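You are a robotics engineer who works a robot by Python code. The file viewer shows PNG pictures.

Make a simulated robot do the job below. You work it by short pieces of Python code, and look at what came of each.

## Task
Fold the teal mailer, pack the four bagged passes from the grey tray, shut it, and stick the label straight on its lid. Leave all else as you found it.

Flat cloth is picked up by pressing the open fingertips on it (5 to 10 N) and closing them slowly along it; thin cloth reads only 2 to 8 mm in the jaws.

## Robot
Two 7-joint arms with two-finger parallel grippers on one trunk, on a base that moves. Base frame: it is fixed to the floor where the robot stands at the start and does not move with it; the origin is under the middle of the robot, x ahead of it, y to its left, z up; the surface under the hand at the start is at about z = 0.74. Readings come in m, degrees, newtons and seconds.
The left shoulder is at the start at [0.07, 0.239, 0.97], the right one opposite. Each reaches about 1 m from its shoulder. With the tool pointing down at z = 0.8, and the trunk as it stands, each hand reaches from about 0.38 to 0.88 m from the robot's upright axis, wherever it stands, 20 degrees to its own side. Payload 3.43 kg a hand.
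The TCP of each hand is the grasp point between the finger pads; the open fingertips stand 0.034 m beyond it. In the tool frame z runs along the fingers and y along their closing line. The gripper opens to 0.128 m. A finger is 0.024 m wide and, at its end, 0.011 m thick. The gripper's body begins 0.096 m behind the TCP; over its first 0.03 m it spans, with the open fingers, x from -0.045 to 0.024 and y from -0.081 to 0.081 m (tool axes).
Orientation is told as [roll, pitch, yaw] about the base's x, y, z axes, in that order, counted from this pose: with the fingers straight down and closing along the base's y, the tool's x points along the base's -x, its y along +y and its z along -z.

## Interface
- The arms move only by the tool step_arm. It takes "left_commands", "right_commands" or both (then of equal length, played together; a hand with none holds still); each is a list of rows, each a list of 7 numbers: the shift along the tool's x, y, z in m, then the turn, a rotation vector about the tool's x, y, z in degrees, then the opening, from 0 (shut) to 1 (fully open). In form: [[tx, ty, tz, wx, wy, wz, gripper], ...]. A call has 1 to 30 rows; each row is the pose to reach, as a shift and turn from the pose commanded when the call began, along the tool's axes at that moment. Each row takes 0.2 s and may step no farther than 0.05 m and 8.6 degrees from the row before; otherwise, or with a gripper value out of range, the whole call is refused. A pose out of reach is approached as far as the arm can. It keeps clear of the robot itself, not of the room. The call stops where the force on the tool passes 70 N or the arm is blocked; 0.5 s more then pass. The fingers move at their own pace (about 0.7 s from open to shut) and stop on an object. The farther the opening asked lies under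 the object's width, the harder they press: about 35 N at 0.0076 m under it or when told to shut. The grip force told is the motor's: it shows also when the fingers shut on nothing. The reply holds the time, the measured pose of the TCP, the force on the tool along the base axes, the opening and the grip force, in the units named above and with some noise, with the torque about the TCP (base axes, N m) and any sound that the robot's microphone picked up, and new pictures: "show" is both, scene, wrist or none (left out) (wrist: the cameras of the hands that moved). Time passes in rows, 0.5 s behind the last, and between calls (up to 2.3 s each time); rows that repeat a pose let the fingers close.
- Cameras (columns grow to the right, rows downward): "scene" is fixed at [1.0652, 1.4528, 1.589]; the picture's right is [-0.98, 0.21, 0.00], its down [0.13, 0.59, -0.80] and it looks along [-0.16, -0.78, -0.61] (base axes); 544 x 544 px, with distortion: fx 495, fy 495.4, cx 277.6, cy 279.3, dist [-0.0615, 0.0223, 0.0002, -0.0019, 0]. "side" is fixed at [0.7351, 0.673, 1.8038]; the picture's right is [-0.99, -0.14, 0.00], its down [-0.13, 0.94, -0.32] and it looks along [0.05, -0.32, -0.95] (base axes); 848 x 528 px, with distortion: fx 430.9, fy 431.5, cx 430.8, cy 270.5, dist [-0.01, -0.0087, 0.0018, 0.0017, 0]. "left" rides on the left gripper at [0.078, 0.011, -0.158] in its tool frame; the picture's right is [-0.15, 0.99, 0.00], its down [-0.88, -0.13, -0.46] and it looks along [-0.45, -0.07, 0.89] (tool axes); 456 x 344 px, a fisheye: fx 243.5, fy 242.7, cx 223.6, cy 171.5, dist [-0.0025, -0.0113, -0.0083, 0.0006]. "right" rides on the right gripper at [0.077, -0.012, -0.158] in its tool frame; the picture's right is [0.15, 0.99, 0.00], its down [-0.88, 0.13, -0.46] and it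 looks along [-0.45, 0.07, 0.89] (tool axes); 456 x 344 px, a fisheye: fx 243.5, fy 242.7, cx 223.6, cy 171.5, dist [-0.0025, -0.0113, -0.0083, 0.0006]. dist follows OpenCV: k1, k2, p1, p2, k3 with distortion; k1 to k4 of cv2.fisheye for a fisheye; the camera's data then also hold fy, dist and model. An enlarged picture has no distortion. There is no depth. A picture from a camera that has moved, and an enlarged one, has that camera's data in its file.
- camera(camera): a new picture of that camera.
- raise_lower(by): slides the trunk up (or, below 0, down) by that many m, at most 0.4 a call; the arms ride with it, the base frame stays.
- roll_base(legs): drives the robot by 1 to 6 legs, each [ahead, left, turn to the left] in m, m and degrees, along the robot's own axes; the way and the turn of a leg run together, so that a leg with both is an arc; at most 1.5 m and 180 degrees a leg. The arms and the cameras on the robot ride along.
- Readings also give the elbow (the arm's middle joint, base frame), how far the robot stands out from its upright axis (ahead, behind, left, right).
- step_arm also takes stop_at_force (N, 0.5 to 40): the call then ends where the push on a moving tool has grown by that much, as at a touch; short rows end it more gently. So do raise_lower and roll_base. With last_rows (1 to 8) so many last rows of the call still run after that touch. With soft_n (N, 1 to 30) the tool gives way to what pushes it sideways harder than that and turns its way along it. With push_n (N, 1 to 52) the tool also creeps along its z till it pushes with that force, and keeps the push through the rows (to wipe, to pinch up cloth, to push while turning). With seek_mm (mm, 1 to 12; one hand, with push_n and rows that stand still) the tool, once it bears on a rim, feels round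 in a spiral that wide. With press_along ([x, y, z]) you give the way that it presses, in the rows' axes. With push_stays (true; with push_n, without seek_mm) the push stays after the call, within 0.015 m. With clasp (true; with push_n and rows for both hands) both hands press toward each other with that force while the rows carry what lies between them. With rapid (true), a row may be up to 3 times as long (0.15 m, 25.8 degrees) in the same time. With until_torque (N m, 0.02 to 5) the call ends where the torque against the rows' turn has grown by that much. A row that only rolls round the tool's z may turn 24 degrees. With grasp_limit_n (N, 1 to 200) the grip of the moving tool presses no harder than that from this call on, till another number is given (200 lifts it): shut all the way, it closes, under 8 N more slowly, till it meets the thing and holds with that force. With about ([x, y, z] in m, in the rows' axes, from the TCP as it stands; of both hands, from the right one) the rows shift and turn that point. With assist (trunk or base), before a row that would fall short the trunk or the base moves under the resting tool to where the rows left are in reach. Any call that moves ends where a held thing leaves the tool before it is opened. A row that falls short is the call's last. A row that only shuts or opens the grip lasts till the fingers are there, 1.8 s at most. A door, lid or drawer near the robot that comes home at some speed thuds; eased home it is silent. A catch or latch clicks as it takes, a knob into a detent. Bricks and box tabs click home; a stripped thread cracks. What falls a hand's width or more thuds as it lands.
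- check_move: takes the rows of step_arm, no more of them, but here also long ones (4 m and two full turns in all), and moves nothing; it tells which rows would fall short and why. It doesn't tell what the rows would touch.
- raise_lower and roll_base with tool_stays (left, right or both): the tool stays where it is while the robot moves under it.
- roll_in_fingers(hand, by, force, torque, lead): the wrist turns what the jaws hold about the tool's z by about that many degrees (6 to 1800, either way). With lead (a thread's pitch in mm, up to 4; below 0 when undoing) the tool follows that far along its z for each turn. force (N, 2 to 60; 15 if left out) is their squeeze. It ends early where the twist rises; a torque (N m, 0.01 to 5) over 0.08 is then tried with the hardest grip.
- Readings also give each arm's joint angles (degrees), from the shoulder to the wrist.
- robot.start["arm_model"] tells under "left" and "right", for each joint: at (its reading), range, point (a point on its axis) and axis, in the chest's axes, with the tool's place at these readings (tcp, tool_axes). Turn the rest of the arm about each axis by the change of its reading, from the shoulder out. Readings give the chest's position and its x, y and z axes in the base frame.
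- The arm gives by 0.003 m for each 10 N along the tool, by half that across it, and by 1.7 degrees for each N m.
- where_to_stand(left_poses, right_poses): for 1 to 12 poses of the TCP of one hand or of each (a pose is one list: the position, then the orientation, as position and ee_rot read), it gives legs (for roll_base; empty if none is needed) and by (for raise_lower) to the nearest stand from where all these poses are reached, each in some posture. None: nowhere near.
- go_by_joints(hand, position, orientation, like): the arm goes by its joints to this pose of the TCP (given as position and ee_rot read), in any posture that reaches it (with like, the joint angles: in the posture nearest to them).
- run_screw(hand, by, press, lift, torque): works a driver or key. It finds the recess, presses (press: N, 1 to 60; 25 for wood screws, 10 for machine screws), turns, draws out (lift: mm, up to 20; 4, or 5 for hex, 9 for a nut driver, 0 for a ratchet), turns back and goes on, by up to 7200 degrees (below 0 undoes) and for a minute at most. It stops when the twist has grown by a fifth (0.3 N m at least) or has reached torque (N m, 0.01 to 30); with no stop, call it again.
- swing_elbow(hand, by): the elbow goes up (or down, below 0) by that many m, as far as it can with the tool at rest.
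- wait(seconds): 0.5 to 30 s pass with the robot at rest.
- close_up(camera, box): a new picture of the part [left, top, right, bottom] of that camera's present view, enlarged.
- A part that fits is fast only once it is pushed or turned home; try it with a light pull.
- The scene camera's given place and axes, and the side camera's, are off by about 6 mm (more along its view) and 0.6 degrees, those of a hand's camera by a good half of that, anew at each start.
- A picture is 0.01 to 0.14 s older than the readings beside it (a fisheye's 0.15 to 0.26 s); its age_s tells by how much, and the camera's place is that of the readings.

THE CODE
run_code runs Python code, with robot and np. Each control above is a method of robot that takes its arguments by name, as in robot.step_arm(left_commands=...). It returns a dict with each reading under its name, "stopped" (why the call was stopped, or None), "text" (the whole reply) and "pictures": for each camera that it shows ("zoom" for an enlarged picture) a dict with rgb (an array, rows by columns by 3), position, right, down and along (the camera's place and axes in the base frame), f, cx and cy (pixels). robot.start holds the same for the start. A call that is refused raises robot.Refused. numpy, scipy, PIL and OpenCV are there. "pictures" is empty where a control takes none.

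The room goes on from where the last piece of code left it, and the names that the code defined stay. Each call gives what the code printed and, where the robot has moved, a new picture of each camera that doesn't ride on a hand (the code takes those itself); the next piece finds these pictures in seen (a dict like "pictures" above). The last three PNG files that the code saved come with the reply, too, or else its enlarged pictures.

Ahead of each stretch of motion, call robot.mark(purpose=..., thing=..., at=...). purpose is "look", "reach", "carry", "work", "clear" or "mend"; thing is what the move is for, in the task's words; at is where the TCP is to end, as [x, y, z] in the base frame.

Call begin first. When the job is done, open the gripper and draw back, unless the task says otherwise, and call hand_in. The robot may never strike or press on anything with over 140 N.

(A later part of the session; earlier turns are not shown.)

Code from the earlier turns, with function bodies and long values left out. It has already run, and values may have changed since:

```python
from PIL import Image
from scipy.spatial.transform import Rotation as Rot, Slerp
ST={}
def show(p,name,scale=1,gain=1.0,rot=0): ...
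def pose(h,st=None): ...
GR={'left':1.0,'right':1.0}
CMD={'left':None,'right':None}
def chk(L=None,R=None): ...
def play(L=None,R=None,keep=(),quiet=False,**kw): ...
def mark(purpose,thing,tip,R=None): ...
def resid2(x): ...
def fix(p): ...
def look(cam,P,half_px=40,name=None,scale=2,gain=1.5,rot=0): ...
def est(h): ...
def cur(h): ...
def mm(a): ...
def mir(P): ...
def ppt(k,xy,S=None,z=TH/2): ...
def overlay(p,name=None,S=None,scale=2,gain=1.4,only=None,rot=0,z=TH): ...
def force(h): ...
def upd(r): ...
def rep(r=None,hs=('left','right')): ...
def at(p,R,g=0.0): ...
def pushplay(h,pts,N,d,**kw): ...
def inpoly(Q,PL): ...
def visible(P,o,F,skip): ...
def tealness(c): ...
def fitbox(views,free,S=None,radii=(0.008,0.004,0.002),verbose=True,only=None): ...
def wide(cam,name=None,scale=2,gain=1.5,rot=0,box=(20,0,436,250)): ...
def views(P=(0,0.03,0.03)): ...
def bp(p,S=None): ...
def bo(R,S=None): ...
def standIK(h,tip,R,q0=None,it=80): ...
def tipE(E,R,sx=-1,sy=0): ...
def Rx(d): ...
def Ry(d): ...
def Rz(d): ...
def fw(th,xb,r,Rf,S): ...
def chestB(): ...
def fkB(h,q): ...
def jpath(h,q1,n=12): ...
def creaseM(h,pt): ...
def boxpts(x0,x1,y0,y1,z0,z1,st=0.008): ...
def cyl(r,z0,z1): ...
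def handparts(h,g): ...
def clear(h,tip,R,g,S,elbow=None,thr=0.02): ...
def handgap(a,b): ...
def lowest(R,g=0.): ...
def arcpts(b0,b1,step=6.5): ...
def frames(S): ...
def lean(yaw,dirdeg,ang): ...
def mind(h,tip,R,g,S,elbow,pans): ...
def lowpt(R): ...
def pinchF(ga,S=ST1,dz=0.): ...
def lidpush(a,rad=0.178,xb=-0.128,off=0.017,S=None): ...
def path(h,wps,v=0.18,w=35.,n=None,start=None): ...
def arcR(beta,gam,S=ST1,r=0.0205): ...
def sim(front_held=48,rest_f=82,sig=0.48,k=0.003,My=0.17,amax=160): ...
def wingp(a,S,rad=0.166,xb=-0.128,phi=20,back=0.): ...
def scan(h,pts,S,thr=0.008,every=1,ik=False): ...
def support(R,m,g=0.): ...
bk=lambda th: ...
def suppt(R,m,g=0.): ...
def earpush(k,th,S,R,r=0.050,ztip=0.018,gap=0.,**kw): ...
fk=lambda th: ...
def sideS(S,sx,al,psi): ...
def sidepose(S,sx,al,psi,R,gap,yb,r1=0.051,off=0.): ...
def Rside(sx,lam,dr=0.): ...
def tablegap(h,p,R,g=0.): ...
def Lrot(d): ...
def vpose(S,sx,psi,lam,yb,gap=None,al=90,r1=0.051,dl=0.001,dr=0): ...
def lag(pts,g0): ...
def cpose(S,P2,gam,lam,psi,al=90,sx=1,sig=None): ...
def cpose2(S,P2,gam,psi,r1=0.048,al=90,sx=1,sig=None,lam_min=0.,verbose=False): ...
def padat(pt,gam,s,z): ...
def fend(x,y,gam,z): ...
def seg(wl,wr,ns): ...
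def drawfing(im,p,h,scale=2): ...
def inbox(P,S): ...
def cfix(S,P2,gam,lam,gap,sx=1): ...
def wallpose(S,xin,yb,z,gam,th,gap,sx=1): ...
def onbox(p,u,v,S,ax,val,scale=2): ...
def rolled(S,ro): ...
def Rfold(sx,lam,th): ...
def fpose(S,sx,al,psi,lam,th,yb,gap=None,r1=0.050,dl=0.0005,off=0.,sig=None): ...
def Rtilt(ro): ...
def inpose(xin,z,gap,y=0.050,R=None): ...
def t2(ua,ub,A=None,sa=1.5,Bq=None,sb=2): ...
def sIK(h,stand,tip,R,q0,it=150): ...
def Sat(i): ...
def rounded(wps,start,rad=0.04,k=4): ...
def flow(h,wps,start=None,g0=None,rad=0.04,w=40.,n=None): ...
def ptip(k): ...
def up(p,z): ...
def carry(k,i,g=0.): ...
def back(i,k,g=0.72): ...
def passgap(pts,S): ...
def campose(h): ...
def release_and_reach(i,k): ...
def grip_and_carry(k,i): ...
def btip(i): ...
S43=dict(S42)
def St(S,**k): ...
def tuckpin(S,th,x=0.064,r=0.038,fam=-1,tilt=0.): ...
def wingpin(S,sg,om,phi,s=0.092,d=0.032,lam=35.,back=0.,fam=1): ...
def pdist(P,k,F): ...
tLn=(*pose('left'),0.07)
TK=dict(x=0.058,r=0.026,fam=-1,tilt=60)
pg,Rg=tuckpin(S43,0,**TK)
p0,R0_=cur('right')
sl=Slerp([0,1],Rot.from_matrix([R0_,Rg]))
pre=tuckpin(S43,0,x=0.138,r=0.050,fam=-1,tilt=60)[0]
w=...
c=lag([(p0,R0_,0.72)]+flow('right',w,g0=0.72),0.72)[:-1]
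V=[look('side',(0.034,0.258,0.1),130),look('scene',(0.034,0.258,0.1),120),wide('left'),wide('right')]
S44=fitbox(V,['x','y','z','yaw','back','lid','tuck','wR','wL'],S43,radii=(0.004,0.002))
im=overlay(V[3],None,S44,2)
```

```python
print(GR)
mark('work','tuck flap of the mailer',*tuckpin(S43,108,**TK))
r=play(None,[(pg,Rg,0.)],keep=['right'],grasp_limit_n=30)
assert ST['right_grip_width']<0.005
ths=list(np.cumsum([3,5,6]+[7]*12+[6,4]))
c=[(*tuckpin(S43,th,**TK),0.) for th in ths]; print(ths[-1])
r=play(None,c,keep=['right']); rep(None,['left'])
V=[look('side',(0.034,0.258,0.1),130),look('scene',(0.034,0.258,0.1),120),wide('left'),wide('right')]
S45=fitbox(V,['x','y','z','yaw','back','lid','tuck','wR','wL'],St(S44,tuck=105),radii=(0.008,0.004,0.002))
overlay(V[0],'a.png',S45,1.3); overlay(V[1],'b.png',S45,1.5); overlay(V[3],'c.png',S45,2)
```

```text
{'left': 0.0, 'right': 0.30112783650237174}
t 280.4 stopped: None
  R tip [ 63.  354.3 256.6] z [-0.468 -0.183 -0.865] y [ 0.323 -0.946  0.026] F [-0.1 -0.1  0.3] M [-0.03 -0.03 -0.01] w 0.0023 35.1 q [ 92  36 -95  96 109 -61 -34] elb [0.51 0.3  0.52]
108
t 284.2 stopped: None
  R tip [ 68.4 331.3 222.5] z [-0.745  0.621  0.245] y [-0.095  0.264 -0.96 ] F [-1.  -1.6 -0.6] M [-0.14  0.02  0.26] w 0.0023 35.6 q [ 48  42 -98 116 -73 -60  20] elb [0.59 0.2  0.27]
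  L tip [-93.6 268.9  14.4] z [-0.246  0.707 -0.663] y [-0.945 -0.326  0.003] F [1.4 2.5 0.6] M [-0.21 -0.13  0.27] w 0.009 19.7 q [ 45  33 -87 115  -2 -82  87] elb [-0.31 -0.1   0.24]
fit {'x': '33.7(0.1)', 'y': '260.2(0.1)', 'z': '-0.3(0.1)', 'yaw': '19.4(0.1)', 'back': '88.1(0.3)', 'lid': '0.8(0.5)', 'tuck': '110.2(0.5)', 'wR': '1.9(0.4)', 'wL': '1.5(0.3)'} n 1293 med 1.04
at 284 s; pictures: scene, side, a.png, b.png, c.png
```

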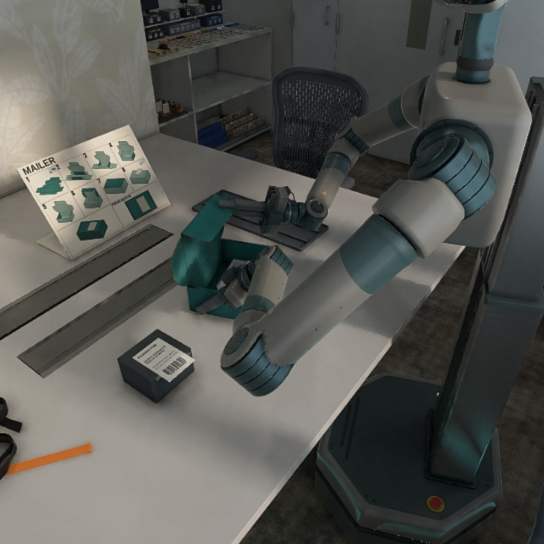

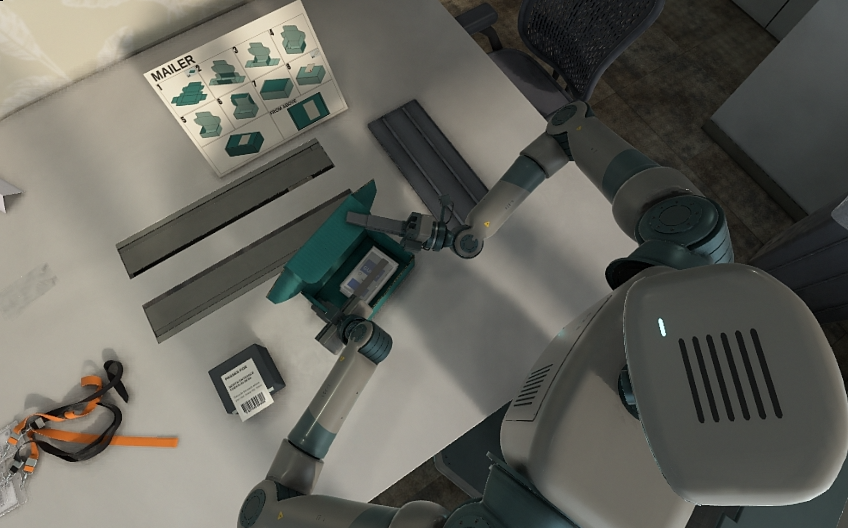

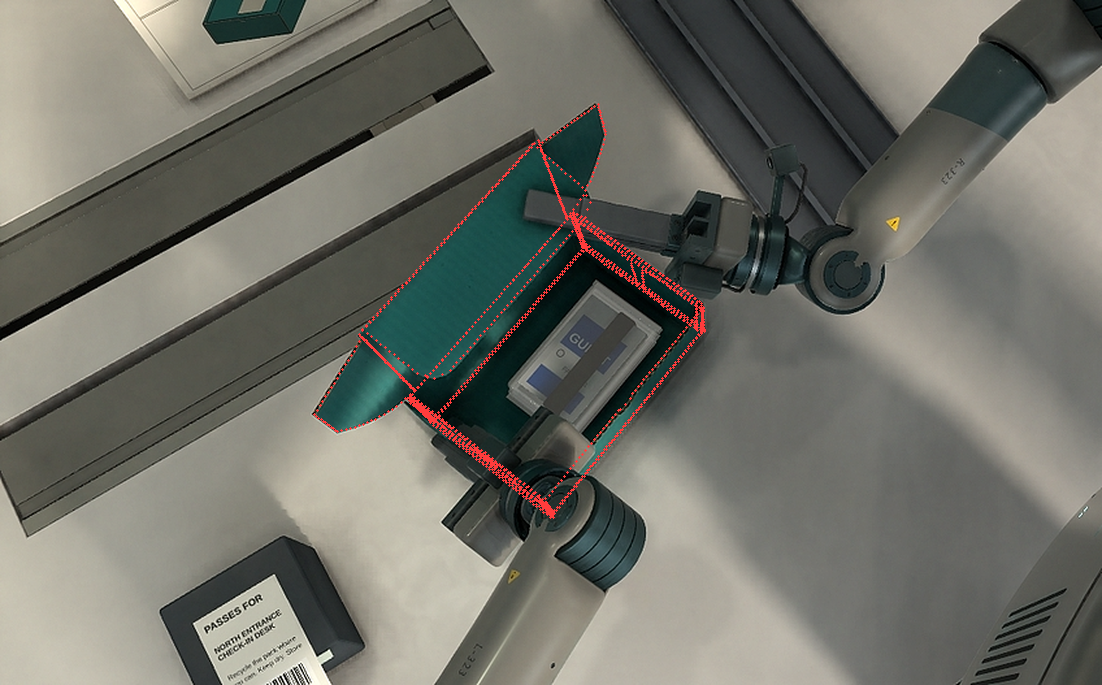

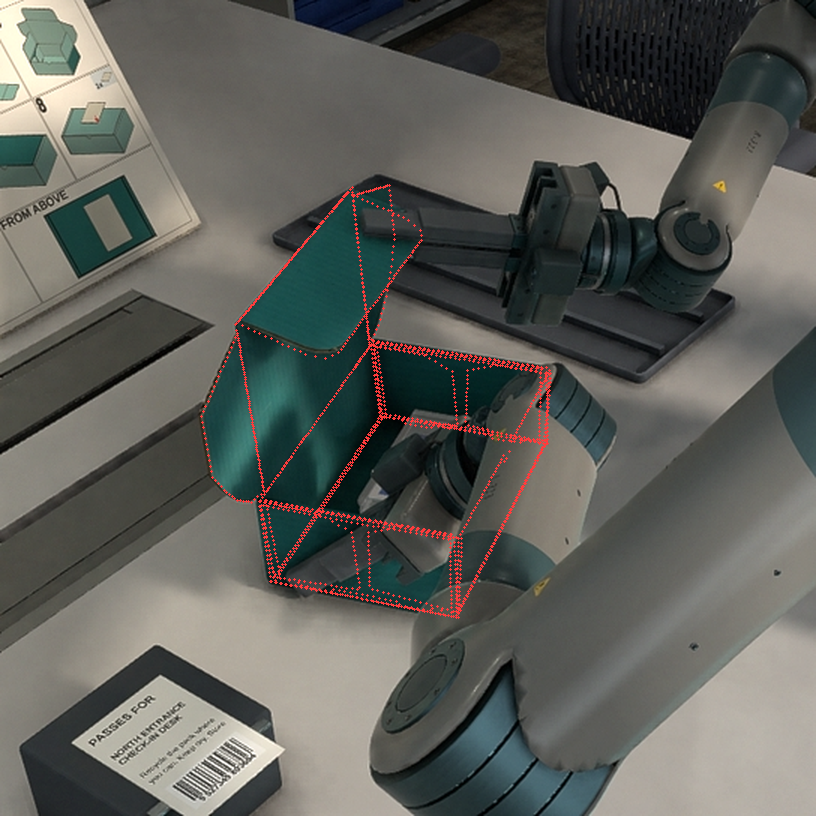

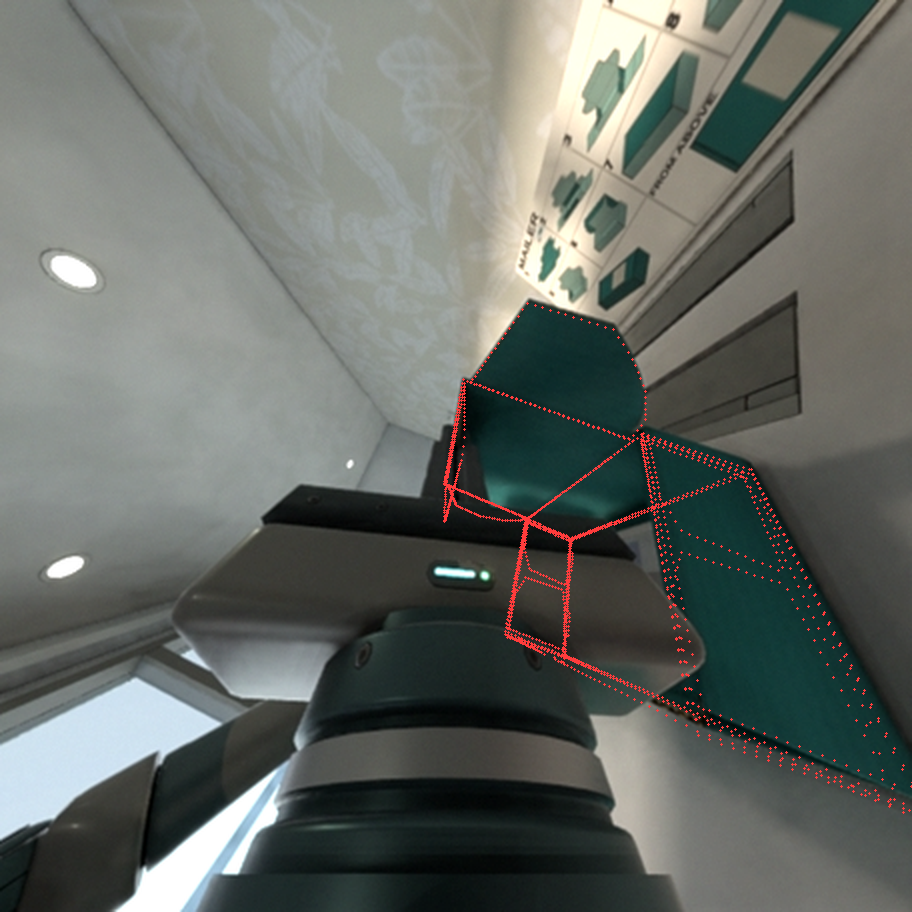

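```python
S46=St(S43,x=0.0336,y=0.2582,yaw=19.0,back=88.7,lid=-0.3,tuck=56,wR=1.,wL=0.5)
def mixR(A,B,t): return Slerp([0,1],Rot.from_matrix([A,B]))(t).as_matrix()
# right: ease back, open, out to the side, round to the wing
Rback=[(*tuckpin(S43,th,**TK),0.) for th in(104,97,89,81,73,66,60)]
pr0,Rr0=Rback[-1][:2]
pwR,RwR=wingpin(S46,1,1,-0.3); pwL,RwL=wingpin(S46,-1,0.5,-0.3)
G=0.27
wr=[(tuckpin(S43,58,x=0.128,r=0.036,fam=-1,tilt=60)[0],mixR(Rr0,RwR,0.15),G,0.12,0.015),(pwR-0.062*RwR[:,2]+[0,0,0.004],RwR,G,0.12,0.015),(pwR,RwR,G,0.09)]
pl0,Rl0=cur('left')
wl=[(pl0-0.112*Rl0[:,2],Rl0,0.2,0.16,0.02),(bp((-0.172,0.005,0.19),S46),mixR(Rl0,RwL,0.55),G,0.2,0.04),(pwL-0.066*RwL[:,2]+[0,0,0.004],RwL,G,0.2,0.015),(pwL,RwL,G,0.09)]
Lc=flow('left',wl,g0=0.2); Rc=flow('right',wr,start=(pr0,Rr0),g0=G,n=len(Lc)); print(len(Lc),len(Rc))
for i,(a,b) in enumerate(zip(Lc,Rc)): print(i,inbox(a[0],S46),clear('left',*a,S46,None,0.014),inbox(b[0],S46),clear('right',*b,S46,None,0.014),handgap(a,b))
Lall=[(pl0,Rl0,0.)]*len(Rback)+[(pl0,Rl0,0.2)]+Lc; Rall=Rback+[(pr0,Rr0,G)]+Rc
fold=[(0,0),(30,0),(60,0),(92,0),(92,25),(92,50)]
r=chk(Lall[7::2]+[(*wingpin(S46,-1,*a),0.) for a in fold],Rall[7::2]+[(*wingpin(S46,1,*a),0.) for a in fold])
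```

```text
18 18
0 [-116.    28.7   34.3] ['finger-efL 9', 'finger-ebL 9', 'finger-oL 10', 'finger-sL 7', 'finger-iL 7'] [ 74.3  57.4 244. ] ['finger-tuck 12'] 165
1 [-116.     5.    55.1] ['finger-efL 9', 'finger-ebL 9', 'finger-oL 10', 'finger-sL 7', 'finger-iL 7'] [ 90.2  55.5 245.4] ['finger-tuck 14'] 179
2 [-116.1  -18.6   76.2] ['finger-efL 9', 'finger-oL 10', 'finger-sL 7', 'finger-iL 7'] [106.1  53.7 246.8] [] 197
3 [-123.2  -26.5  100.5] ['finger-efL 13', 'finger-oL 12', 'finger-sL 10', 'finger-iL 10'] [121.7  52.6 247.7] [] 223
4 [-132.1  -21.1  117.2] [] [131.6  54.7 246.2] [] 246
5 [-141.1  -15.3  133.5] [] [137.9  57.5 244.1] [] 262
6 [-150.    -9.4  149.8] [] [143.   60.5 241.8] [] 270
7 [-158.3   -2.8  165.4] [] [147.8  63.6 239.5] [] 279
8 [-164.9    5.6  179.2] [] [152.6  66.7 237.1] [] 288
9 [-169.5   16.2  191.1] [] [157.4  69.8 234.8] [] 297
10 [-172.5   28.6  201.1] [] [162.2  72.9 232.5] [] 306
11 [-174.1   42.6  209.7] [] [166.6  76.  229.4] [] 313
12 [-175.    57.4  217.5] [] [169.   79.1 223.4] [] 318
13 [-175.5   72.2  224.7] [] [164.9  80.4 212.6] [] 318
14 [-167.6   81.   216.5] [] [158.3  80.2 202.5] [] 306
15 [-157.9   80.7  201.7] [] [151.7  80.1 192.3] [] 289
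16 [-148.2   80.4  186.8] [] [145.1  79.9 182.1] [] 273
17 [-138.5   80.1  172. ] [] [138.5  79.8 172. ] [] 257
check: every row is in reach
at 284 s; pictures: scene, side
```

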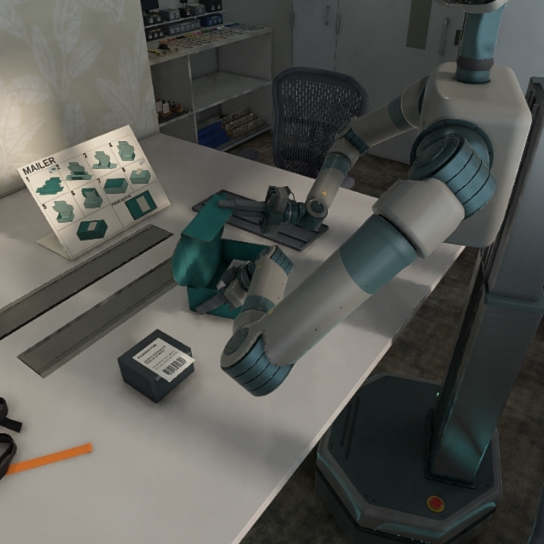

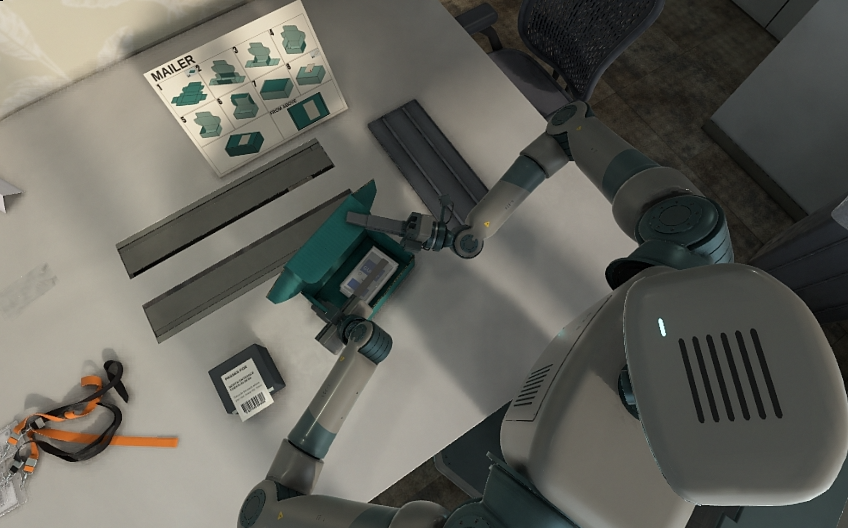

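```python
mark('clear','tuck flap of the mailer',pr0,Rr0)
r=play([(pl0,Rl0,0.)]*len(Rback)+[(pl0,Rl0,0.2)],Rback+[(pr0,Rr0,G)],keep=['left','right'])
assert ST['left_grip_width']>0.02 and ST['right_grip_width']>0.025
wl=[(pl0-0.124*Rl0[:,2],Rl0,0.2,0.16,0.02),(bp((-0.172,0.0,0.19),S46),mixR(Rl0,RwL,0.55),G,0.2,0.04),(pwL-0.066*RwL[:,2]+[0,0,0.004],RwL,G,0.2,0.015),(pwL,RwL,G,0.09)]
Lc=flow('left',wl); Rc=flow('right',wr,n=len(Lc))
Lc=[(p,R,0.2 if i<5 else G) for i,(p,R,g) in enumerate(Lc)]
mark('reach','wings of the mailer lid',pwR,RwR)
r=play(Lc,Rc,keep=['left','right'])
V=[look('side',(0.034,0.258,0.1),130),look('scene',(0.034,0.258,0.1),120),wide('left'),wide('right')]
S47=fitbox(V,['x','y','z','yaw','back','lid','tuck','wR','wL'],S46,radii=(0.008,0.004,0.002))
print(inbox(pose('left')[0],S47),inbox(pose('right')[0],S47))
overlay(V[0],'a.png',S47,1.3)
for v,h,n in((V[2],'left','b.png'),(V[3],'right','c.png')):
    im=overlay(v,None,S47,2); Image.fromarray(drawfing(im,v,h,2)).save(n)
```

```text
t 286.8 stopped: None
  L tip [-93.8 269.8  14.4] z [-0.247  0.71  -0.66 ] y [-0.947 -0.32   0.01 ] F [-0.4 -0.2  0.7] M [0.   0.   0.02] w 0.0252 0.0 q [ 45  33 -87 115  -3 -82  87] elb [-0.31 -0.1   0.24]
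  R tip [ 66.7 332.6 243.1] z [-0.712  0.542 -0.447] y [ 0.161 -0.493 -0.855] F [-0.3 -0.3  0.4] M [-0.03 -0.   -0.02] w 0.0342 0.0 q [ 72  46 -96 134   7 -59   5] elb [0.59 0.27 0.4 ]
t 291.1 stopped: None
  L tip [-124.5  287.   171.7] z [ 0.552  0.173 -0.816] y [-0.333  0.943 -0.026] F [ 0.3 -0.3  0.6] M [ 0.01 -0.05  0.02] w 0.0339 0.1 q [ 81  45 -93  92 111 -57 -52] elb [-0.4  -0.07  0.45]
  R tip [137.3 379.1 173. ] z [-0.538 -0.2   -0.819] y [ 0.312 -0.95   0.027] F [-0.1 -0.1  0.1] M [0.   0.   0.01] w 0.0342 0.1 q [  89   45 -106   94  118  -49  -53] elb [0.57 0.28 0.49]
fit {'x': '33.4(0.1)', 'y': '258.5(0.1)', 'z': '-1.6(0.2)', 'yaw': '18.9(0.1)', 'back': '87.1(0.4)', 'lid': '0.9(0.6)', 'tuck': '55.3(0.3)', 'wR': '1.9(0.4)', 'wL': '3.5(0.6)'} n 1786 med 1.19
[-140.1   77.9  173.2] [137.3  80.5 174.5]
at 291 s; pictures: scene, side, a.png, b.png, c.png
```

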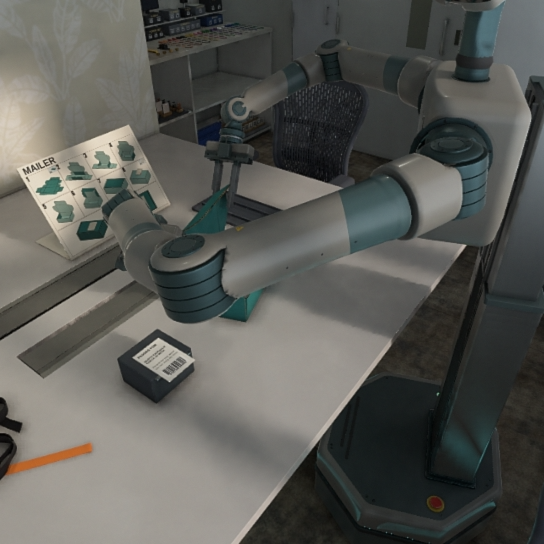

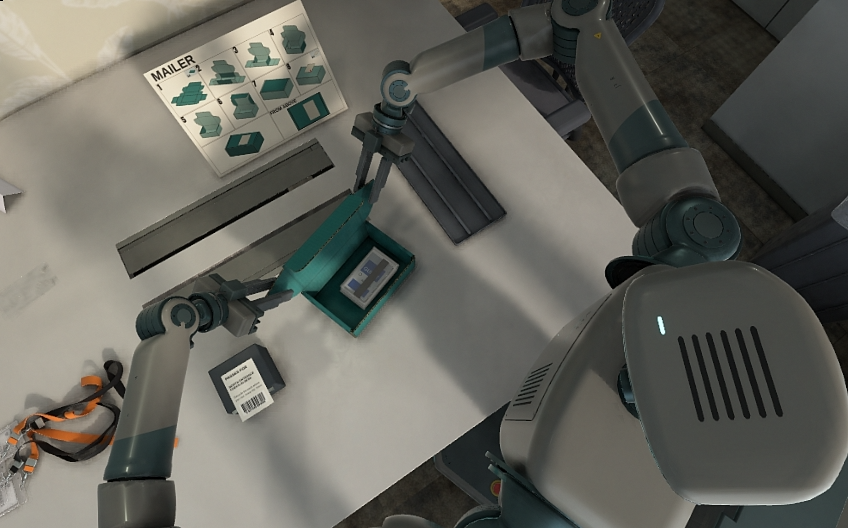

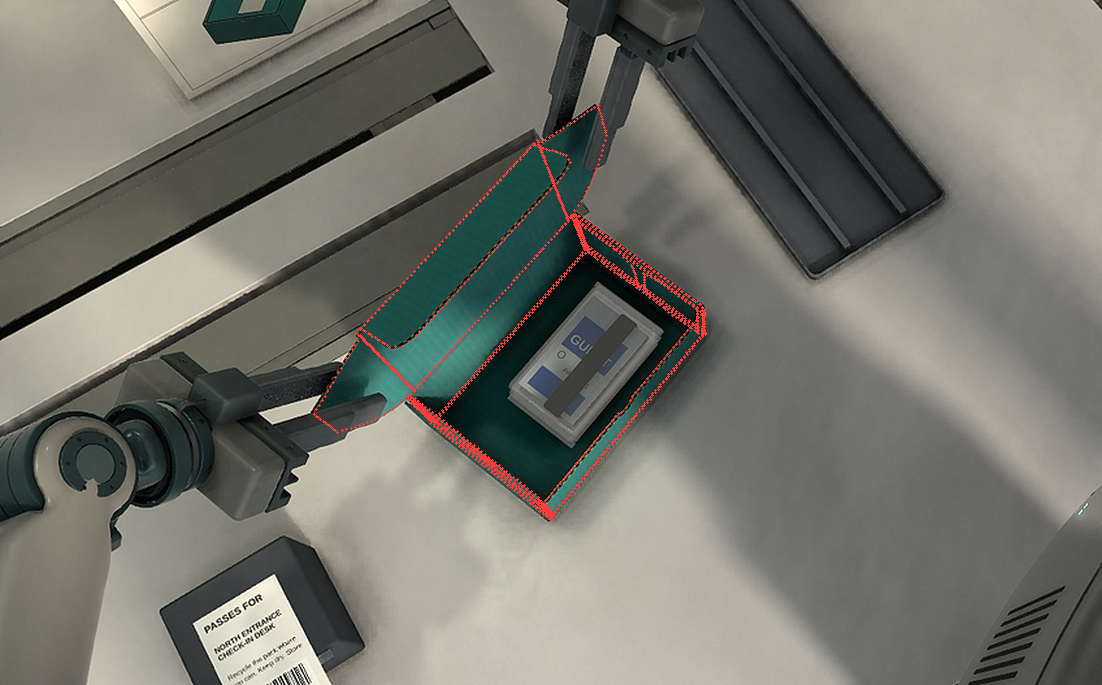

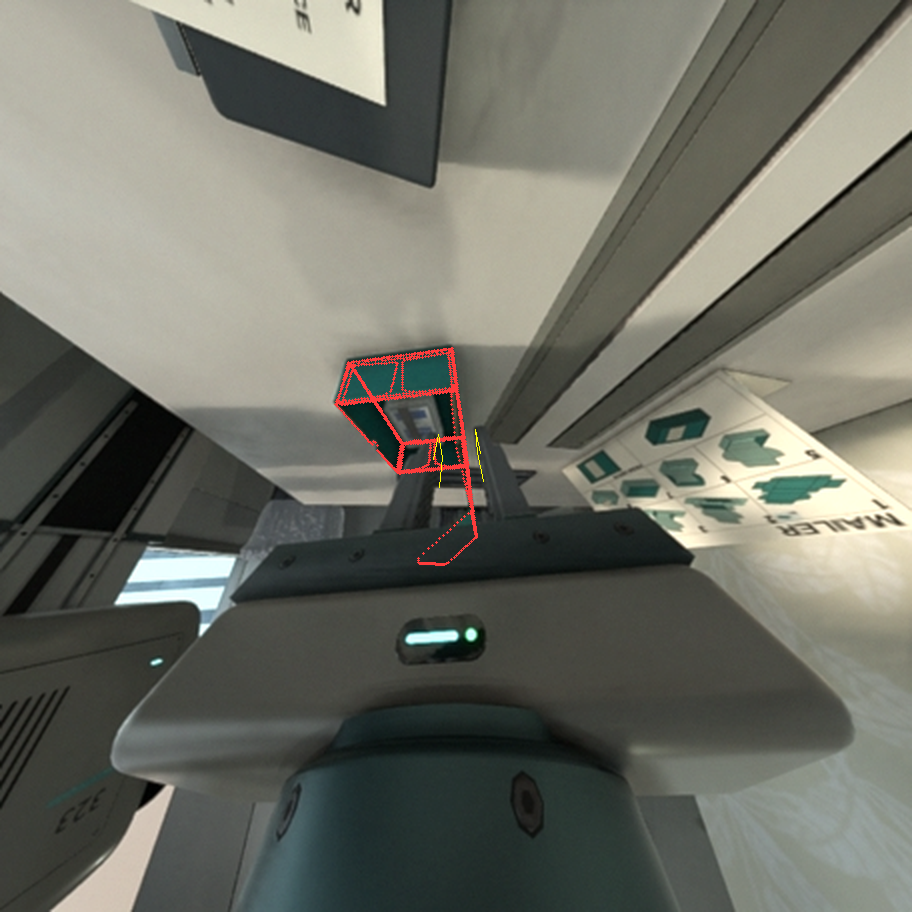

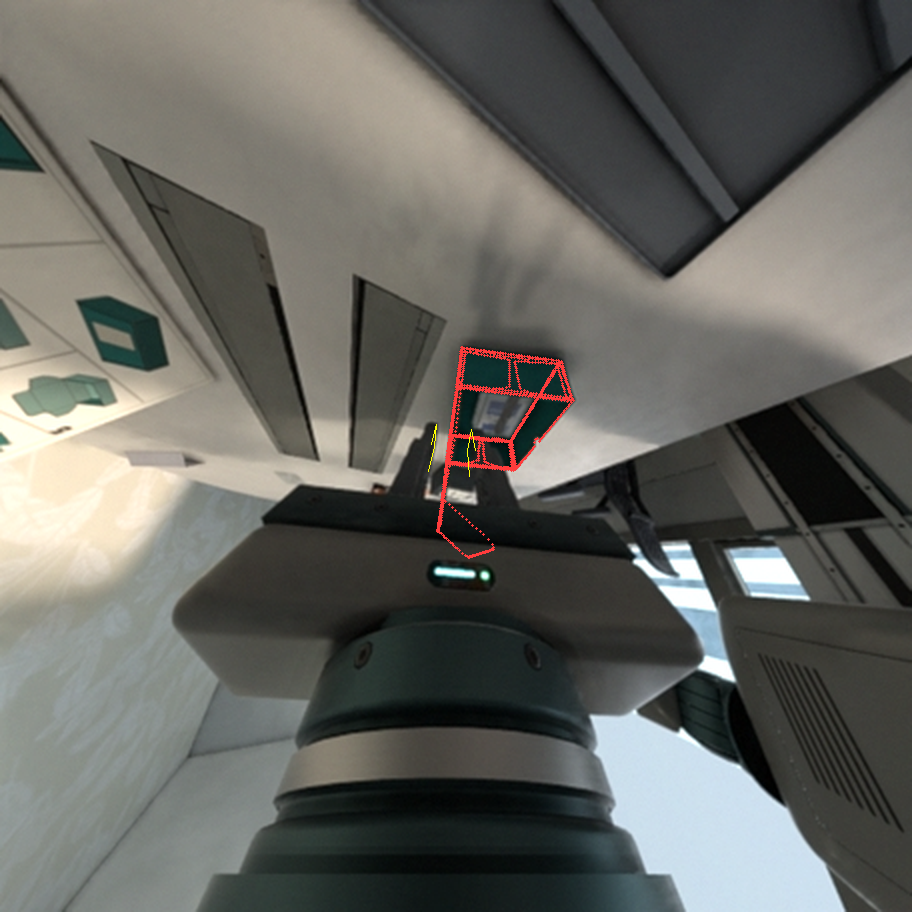

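```python
outs=[]
for h,sg in(('left',-1),('right',1)):
    p=look(h,pose(h)[0]+np.array([0,0,-0.01]),60)
    im=np.array(Image.fromarray(np.clip(p['rgb']*1.5,0,255).astype(np.uint8)).resize((p['rgb'].shape[1]*3//2,p['rgb'].shape[0]*3//2),Image.LANCZOS))
    outs.append(drawfing(im,p,h,1.5))
    globals()['pz_'+h]=p
Image.fromarray(np.hstack(outs)).save('a.png')
Vs=[look('side',(0.034,0.258,0.12),80),look('scene',(0.034,0.258,0.1),90)]
S48=fitbox(Vs[:1]+[pz_left,pz_right],['x','y','yaw','back','lid','wR','wL','front'],St(S47,z=0.),radii=(0.004,0.002))
outs=[overlay(pz_left,None,S48,1.5),overlay(pz_right,None,S48,1.5)]
Image.fromarray(np.hstack(outs)).save('b.png')
show(Vs[0],'c.png',1.5,1.6)
```

```text
fit {'x': '33.1(0.1)', 'y': '257.5(0.1)', 'yaw': '19.0(0.1)', 'back': '86.1(0.3)', 'lid': '2.7(0.4)', 'wR': '6.0(0.8)', 'wL': '2.7(0.5)', 'front': '86.6(0.2)'} n 588 med 0.65
at 291 s; pictures: a.png, b.png, c.png
```

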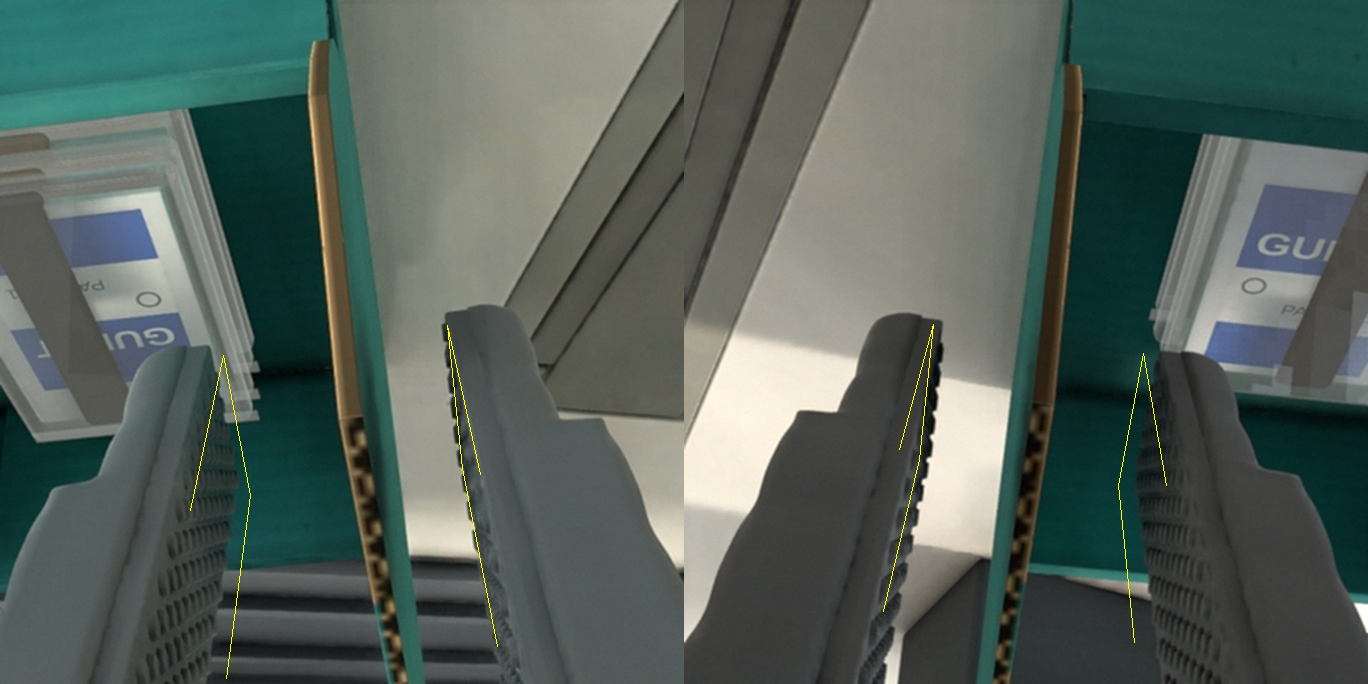

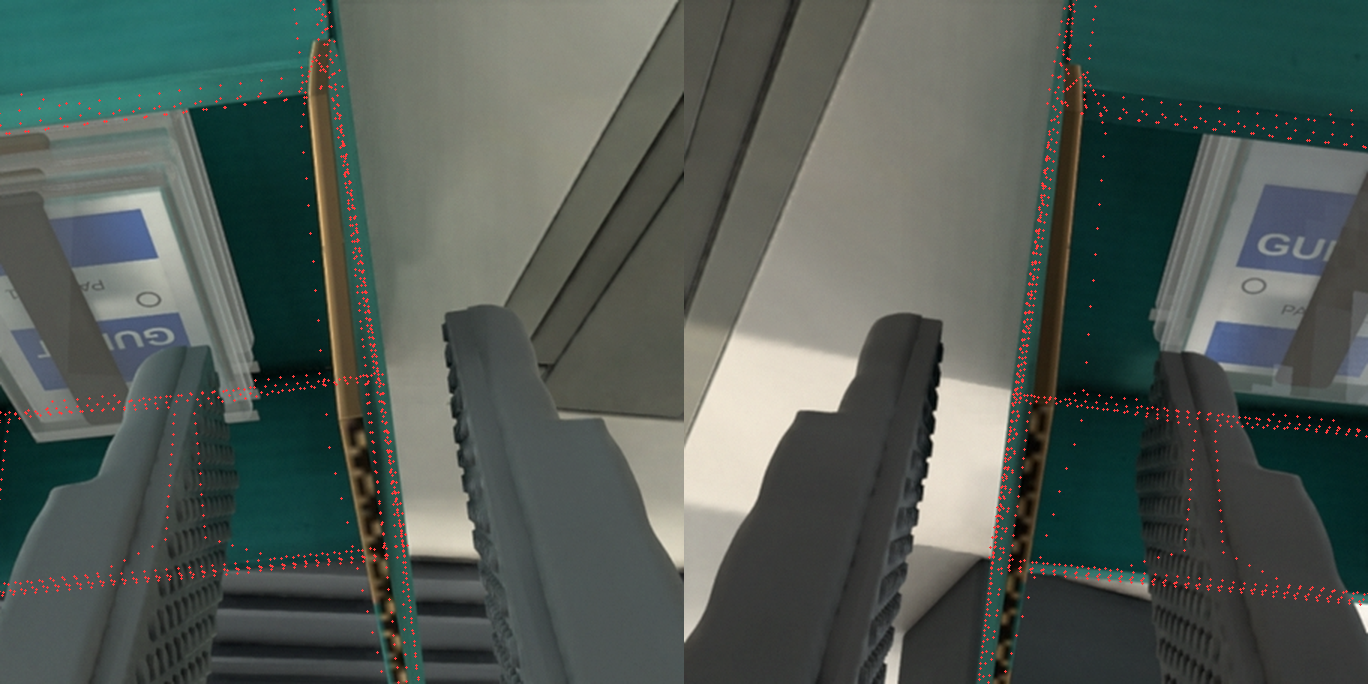

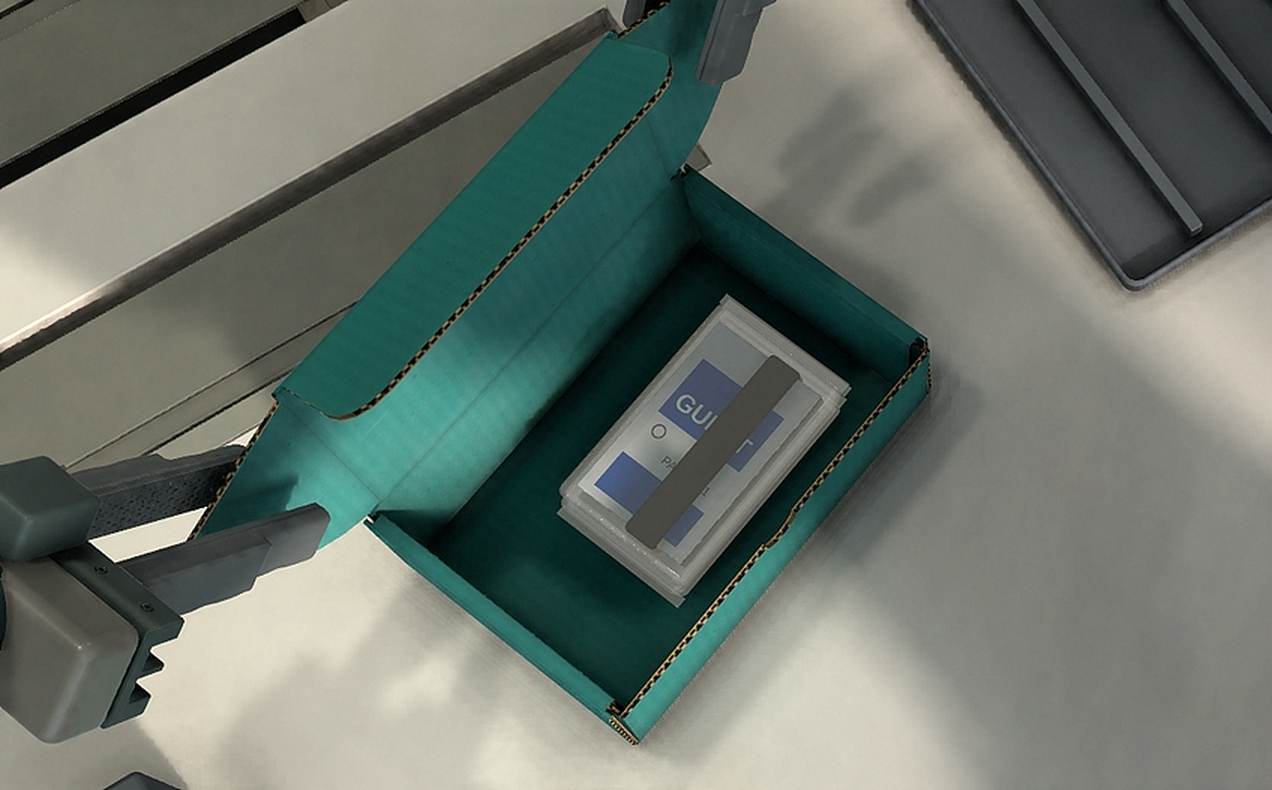

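```python
S49=St(S47,x=0.0333,y=0.2583,yaw=18.95,z=0.,back=87.8,lid=0.7,wR=1.,wL=1.,tuck=55.3,front=86.3)
LID0=2.2   # model 'lid' value at which the lid stands upright
eyb=bo(np.eye(3),S49)[:,1]
CMD['left']=(0.7*pose('left')[0]+0.3*CMD['left'][0]-0.0006*eyb,CMD['left'][1])
CMD['right']=(0.7*pose('right')[0]+0.3*CMD['right'][0]-0.0005*eyb,CMD['right'][1])
print(inbox(CMD['left'][0],S49),inbox(CMD['right'][0],S49))
def both(om,ph,S=None,g=0.): S=S or S49; return (*wingpin(S,-1,om,ph),g),(*wingpin(S,1,om,ph),g)
a,b=both(1,0.7); print(inbox(a[0],S49),inbox(b[0],S49))
mark('work','wings of the mailer lid',*wingpin(S49,1,92,0.7))
r=play([(a[0],a[1],G),a],[(b[0],b[1],G),b],keep=['left','right'],grasp_limit_n=30)
assert max(ST['left_grip_width'],ST['right_grip_width'])<0.005
if max(np.linalg.norm(force('left')),np.linalg.norm(force('right')))<6:
    oms=1+np.cumsum([3,5,6]+[7]*9+[6,5,3]); print(oms[-1])
    rowsLR=[both(o,0.7+6*max(0,(o-50)/42)**2) for o in oms]
    r=play([x[0] for x in rowsLR],[x[1] for x in rowsLR],keep=['left','right'])
V=[look('side',(0.034,0.258,0.1),110),look('scene',(0.034,0.258,0.1),100),wide('left'),wide('right')]
S50=fitbox(V,['x','y','z','yaw','back','lid','tuck','wR','wL'],St(S49,wR=92,wL=92,lid=6.7),radii=(0.006,0.003,0.002))
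print(inbox(pose('left')[0],S50),inbox(pose('right')[0],S50),inbox(CMD['left'][0],S49),inbox(CMD['right'][0],S49))
overlay(V[0],'a.png',S50,1.3); overlay(V[2],'b.png',S50,2); overlay(V[3],'c.png',S50,2)
```

```text
[-139.4   78.2  171.8] [137.9  79.8 172.7]
[-138.5   80.9  171.9] [138.5  80.9 171.9]
t 292.7 stopped: None
  L tip [-123.9  289.7  173.8] z [ 0.546  0.18  -0.818] y [-0.342  0.939 -0.021] F [-0.6 -0.2  0.6] M [ 0.01 -0.17  0.02] w 0.0021 34.8 q [ 81  45 -93  92 111 -57 -52] elb [-0.4  -0.07  0.45]
  R tip [136.1 380.3 172.2] z [-0.541 -0.197 -0.818] y [ 0.31  -0.95   0.024] F [ 0.1 -0.1  0.1] M [0.03 0.13 0.01] w 0.0021 35.4 q [  89   45 -106   94  118  -49  -53] elb [0.57 0.28 0.49]
92
t 296.2 stopped: None
  L tip [-80.3 262.1 169.8] z [-0.23   0.6   -0.766] y [-0.931 -0.364 -0.005] F [-3.4 -0.1  3. ] M [0.03 0.04 0.04] w 0.0021 34.9 q [ 75  32 -95 129  32 -95  99] elb [-0.34 -0.    0.4 ]
  R tip [120.  331.9 168.6] z [-0.186  0.614 -0.767] y [-0.958 -0.288  0.003] F [ 2.8  1.5 -0.8] M [-0.    0.01 -0.08] w 0.0021 35.1 q [  84   30 -106  130   35  -91  109] elb [0.47 0.31 0.45]
fit {'x': '34.0(0.1)', 'y': '256.1(0.1)', 'z': '3.7(0.2)', 'yaw': '18.7(0.0)', 'back': '79.8(0.4)', 'lid': '18.6(0.6)', 'tuck': '51.5(0.4)', 'wR': '444.6(0.8)', 'wL': '87.8(0.7)'} n 1733 med 1.28
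[-106.4   42.3  166. ] [105.8  44.2 164.9] [-105.4   39.9  169.1] [105.4  39.9 169.1]
at 296 s; pictures: scene, side, a.png, b.png, c.png
```

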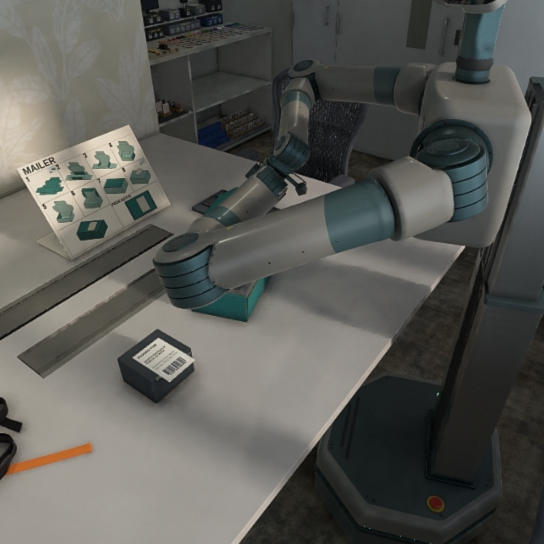

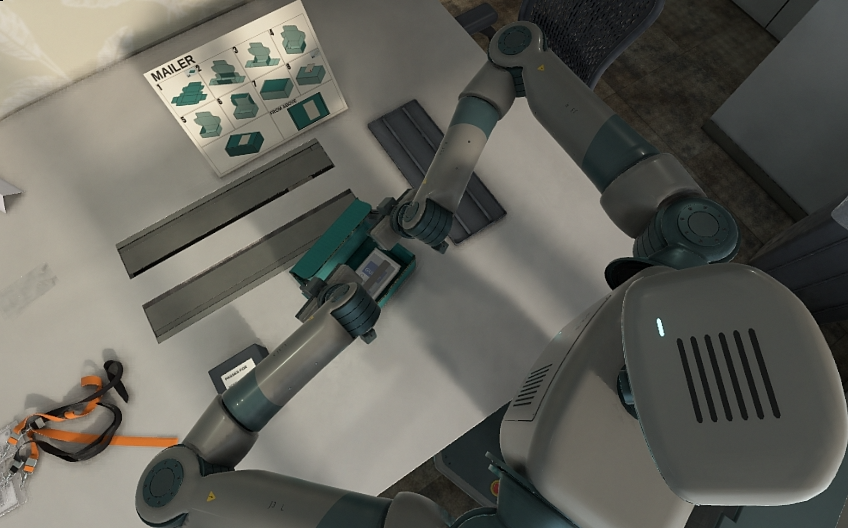

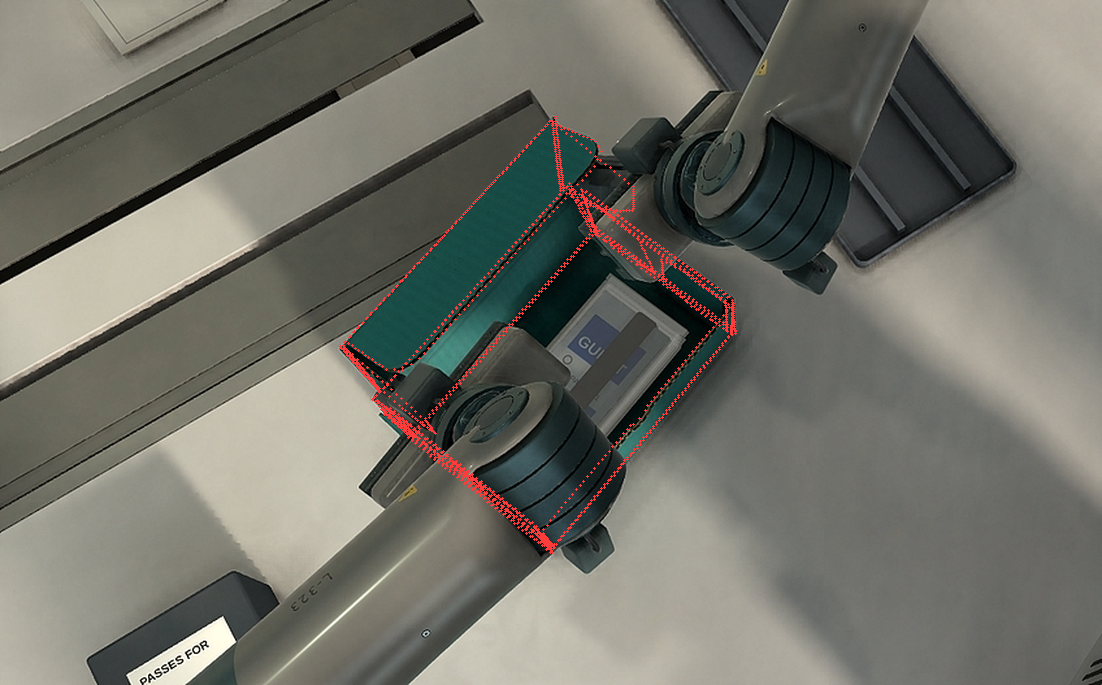

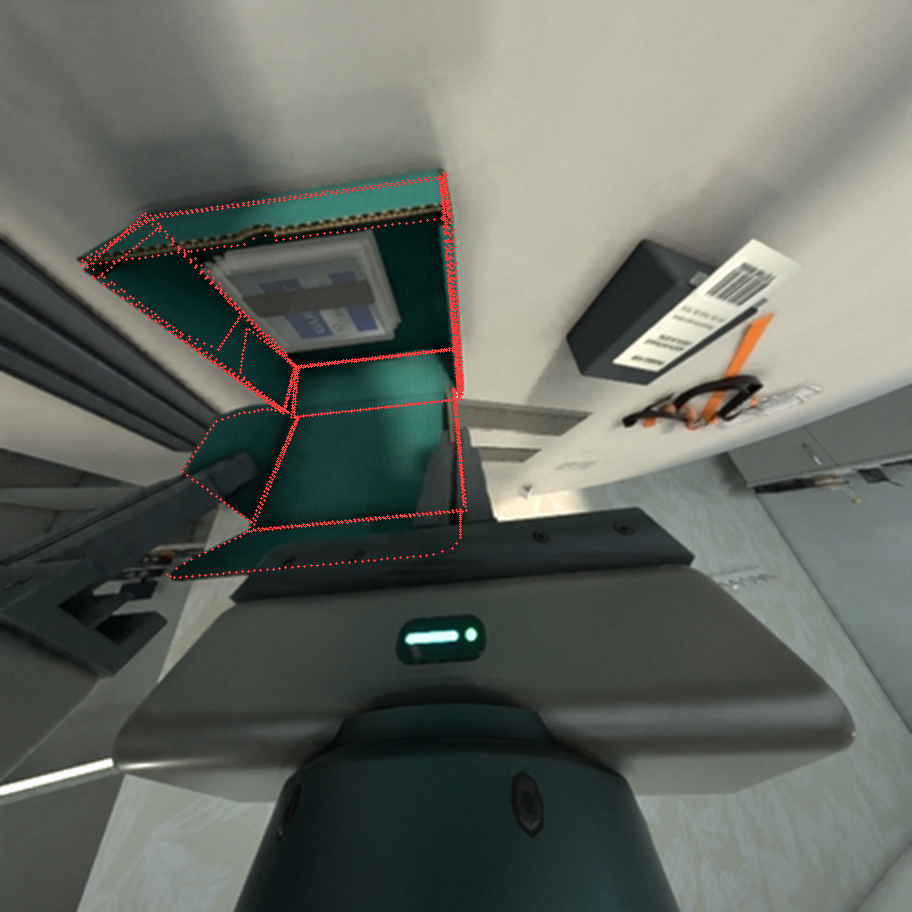

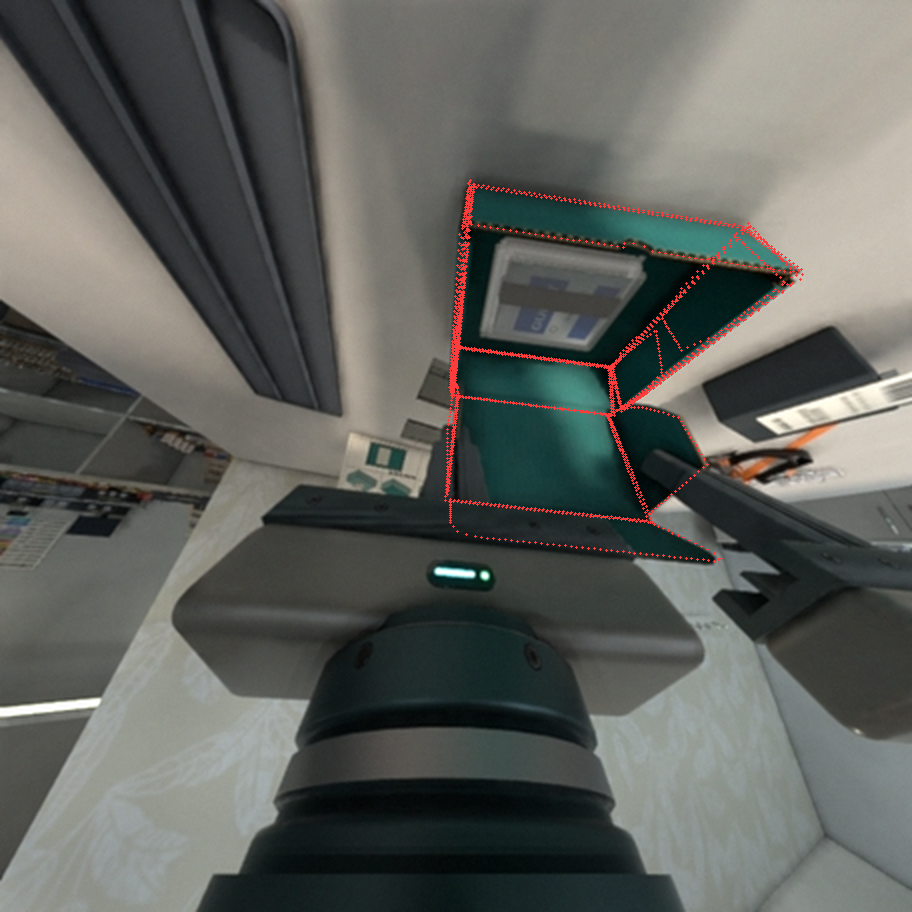

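```python
pa=look('left',bp((0.108,0.07,0.075),S49),40); pb_=look('right',bp((-0.108,0.07,0.075),S49),40)
f=lambda p,s=1.5,g=2.2:np.array(Image.fromarray(np.clip(p['rgb']*g,0,255).astype(np.uint8)).resize((int(p['rgb'].shape[1]*s),int(p['rgb'].shape[0]*s)),Image.LANCZOS).rotate(180))
Image.fromarray(np.hstack([f(pa),f(pb_)])).save('a.png')
pc=look('left',bp((-0.108,0.07,0.078),S49),36); pd=look('right',bp((0.108,0.07,0.078),S49),36)
Image.fromarray(np.hstack([f(pc,g=1.5),f(pd,g=1.5)])).save('b.png')
ps=look('scene',bp((-0.11,0.03,0.05),S49),45,'c.png',1.6,1.6)
```

```text
at 296 s; pictures: a.png, b.png, c.png
```

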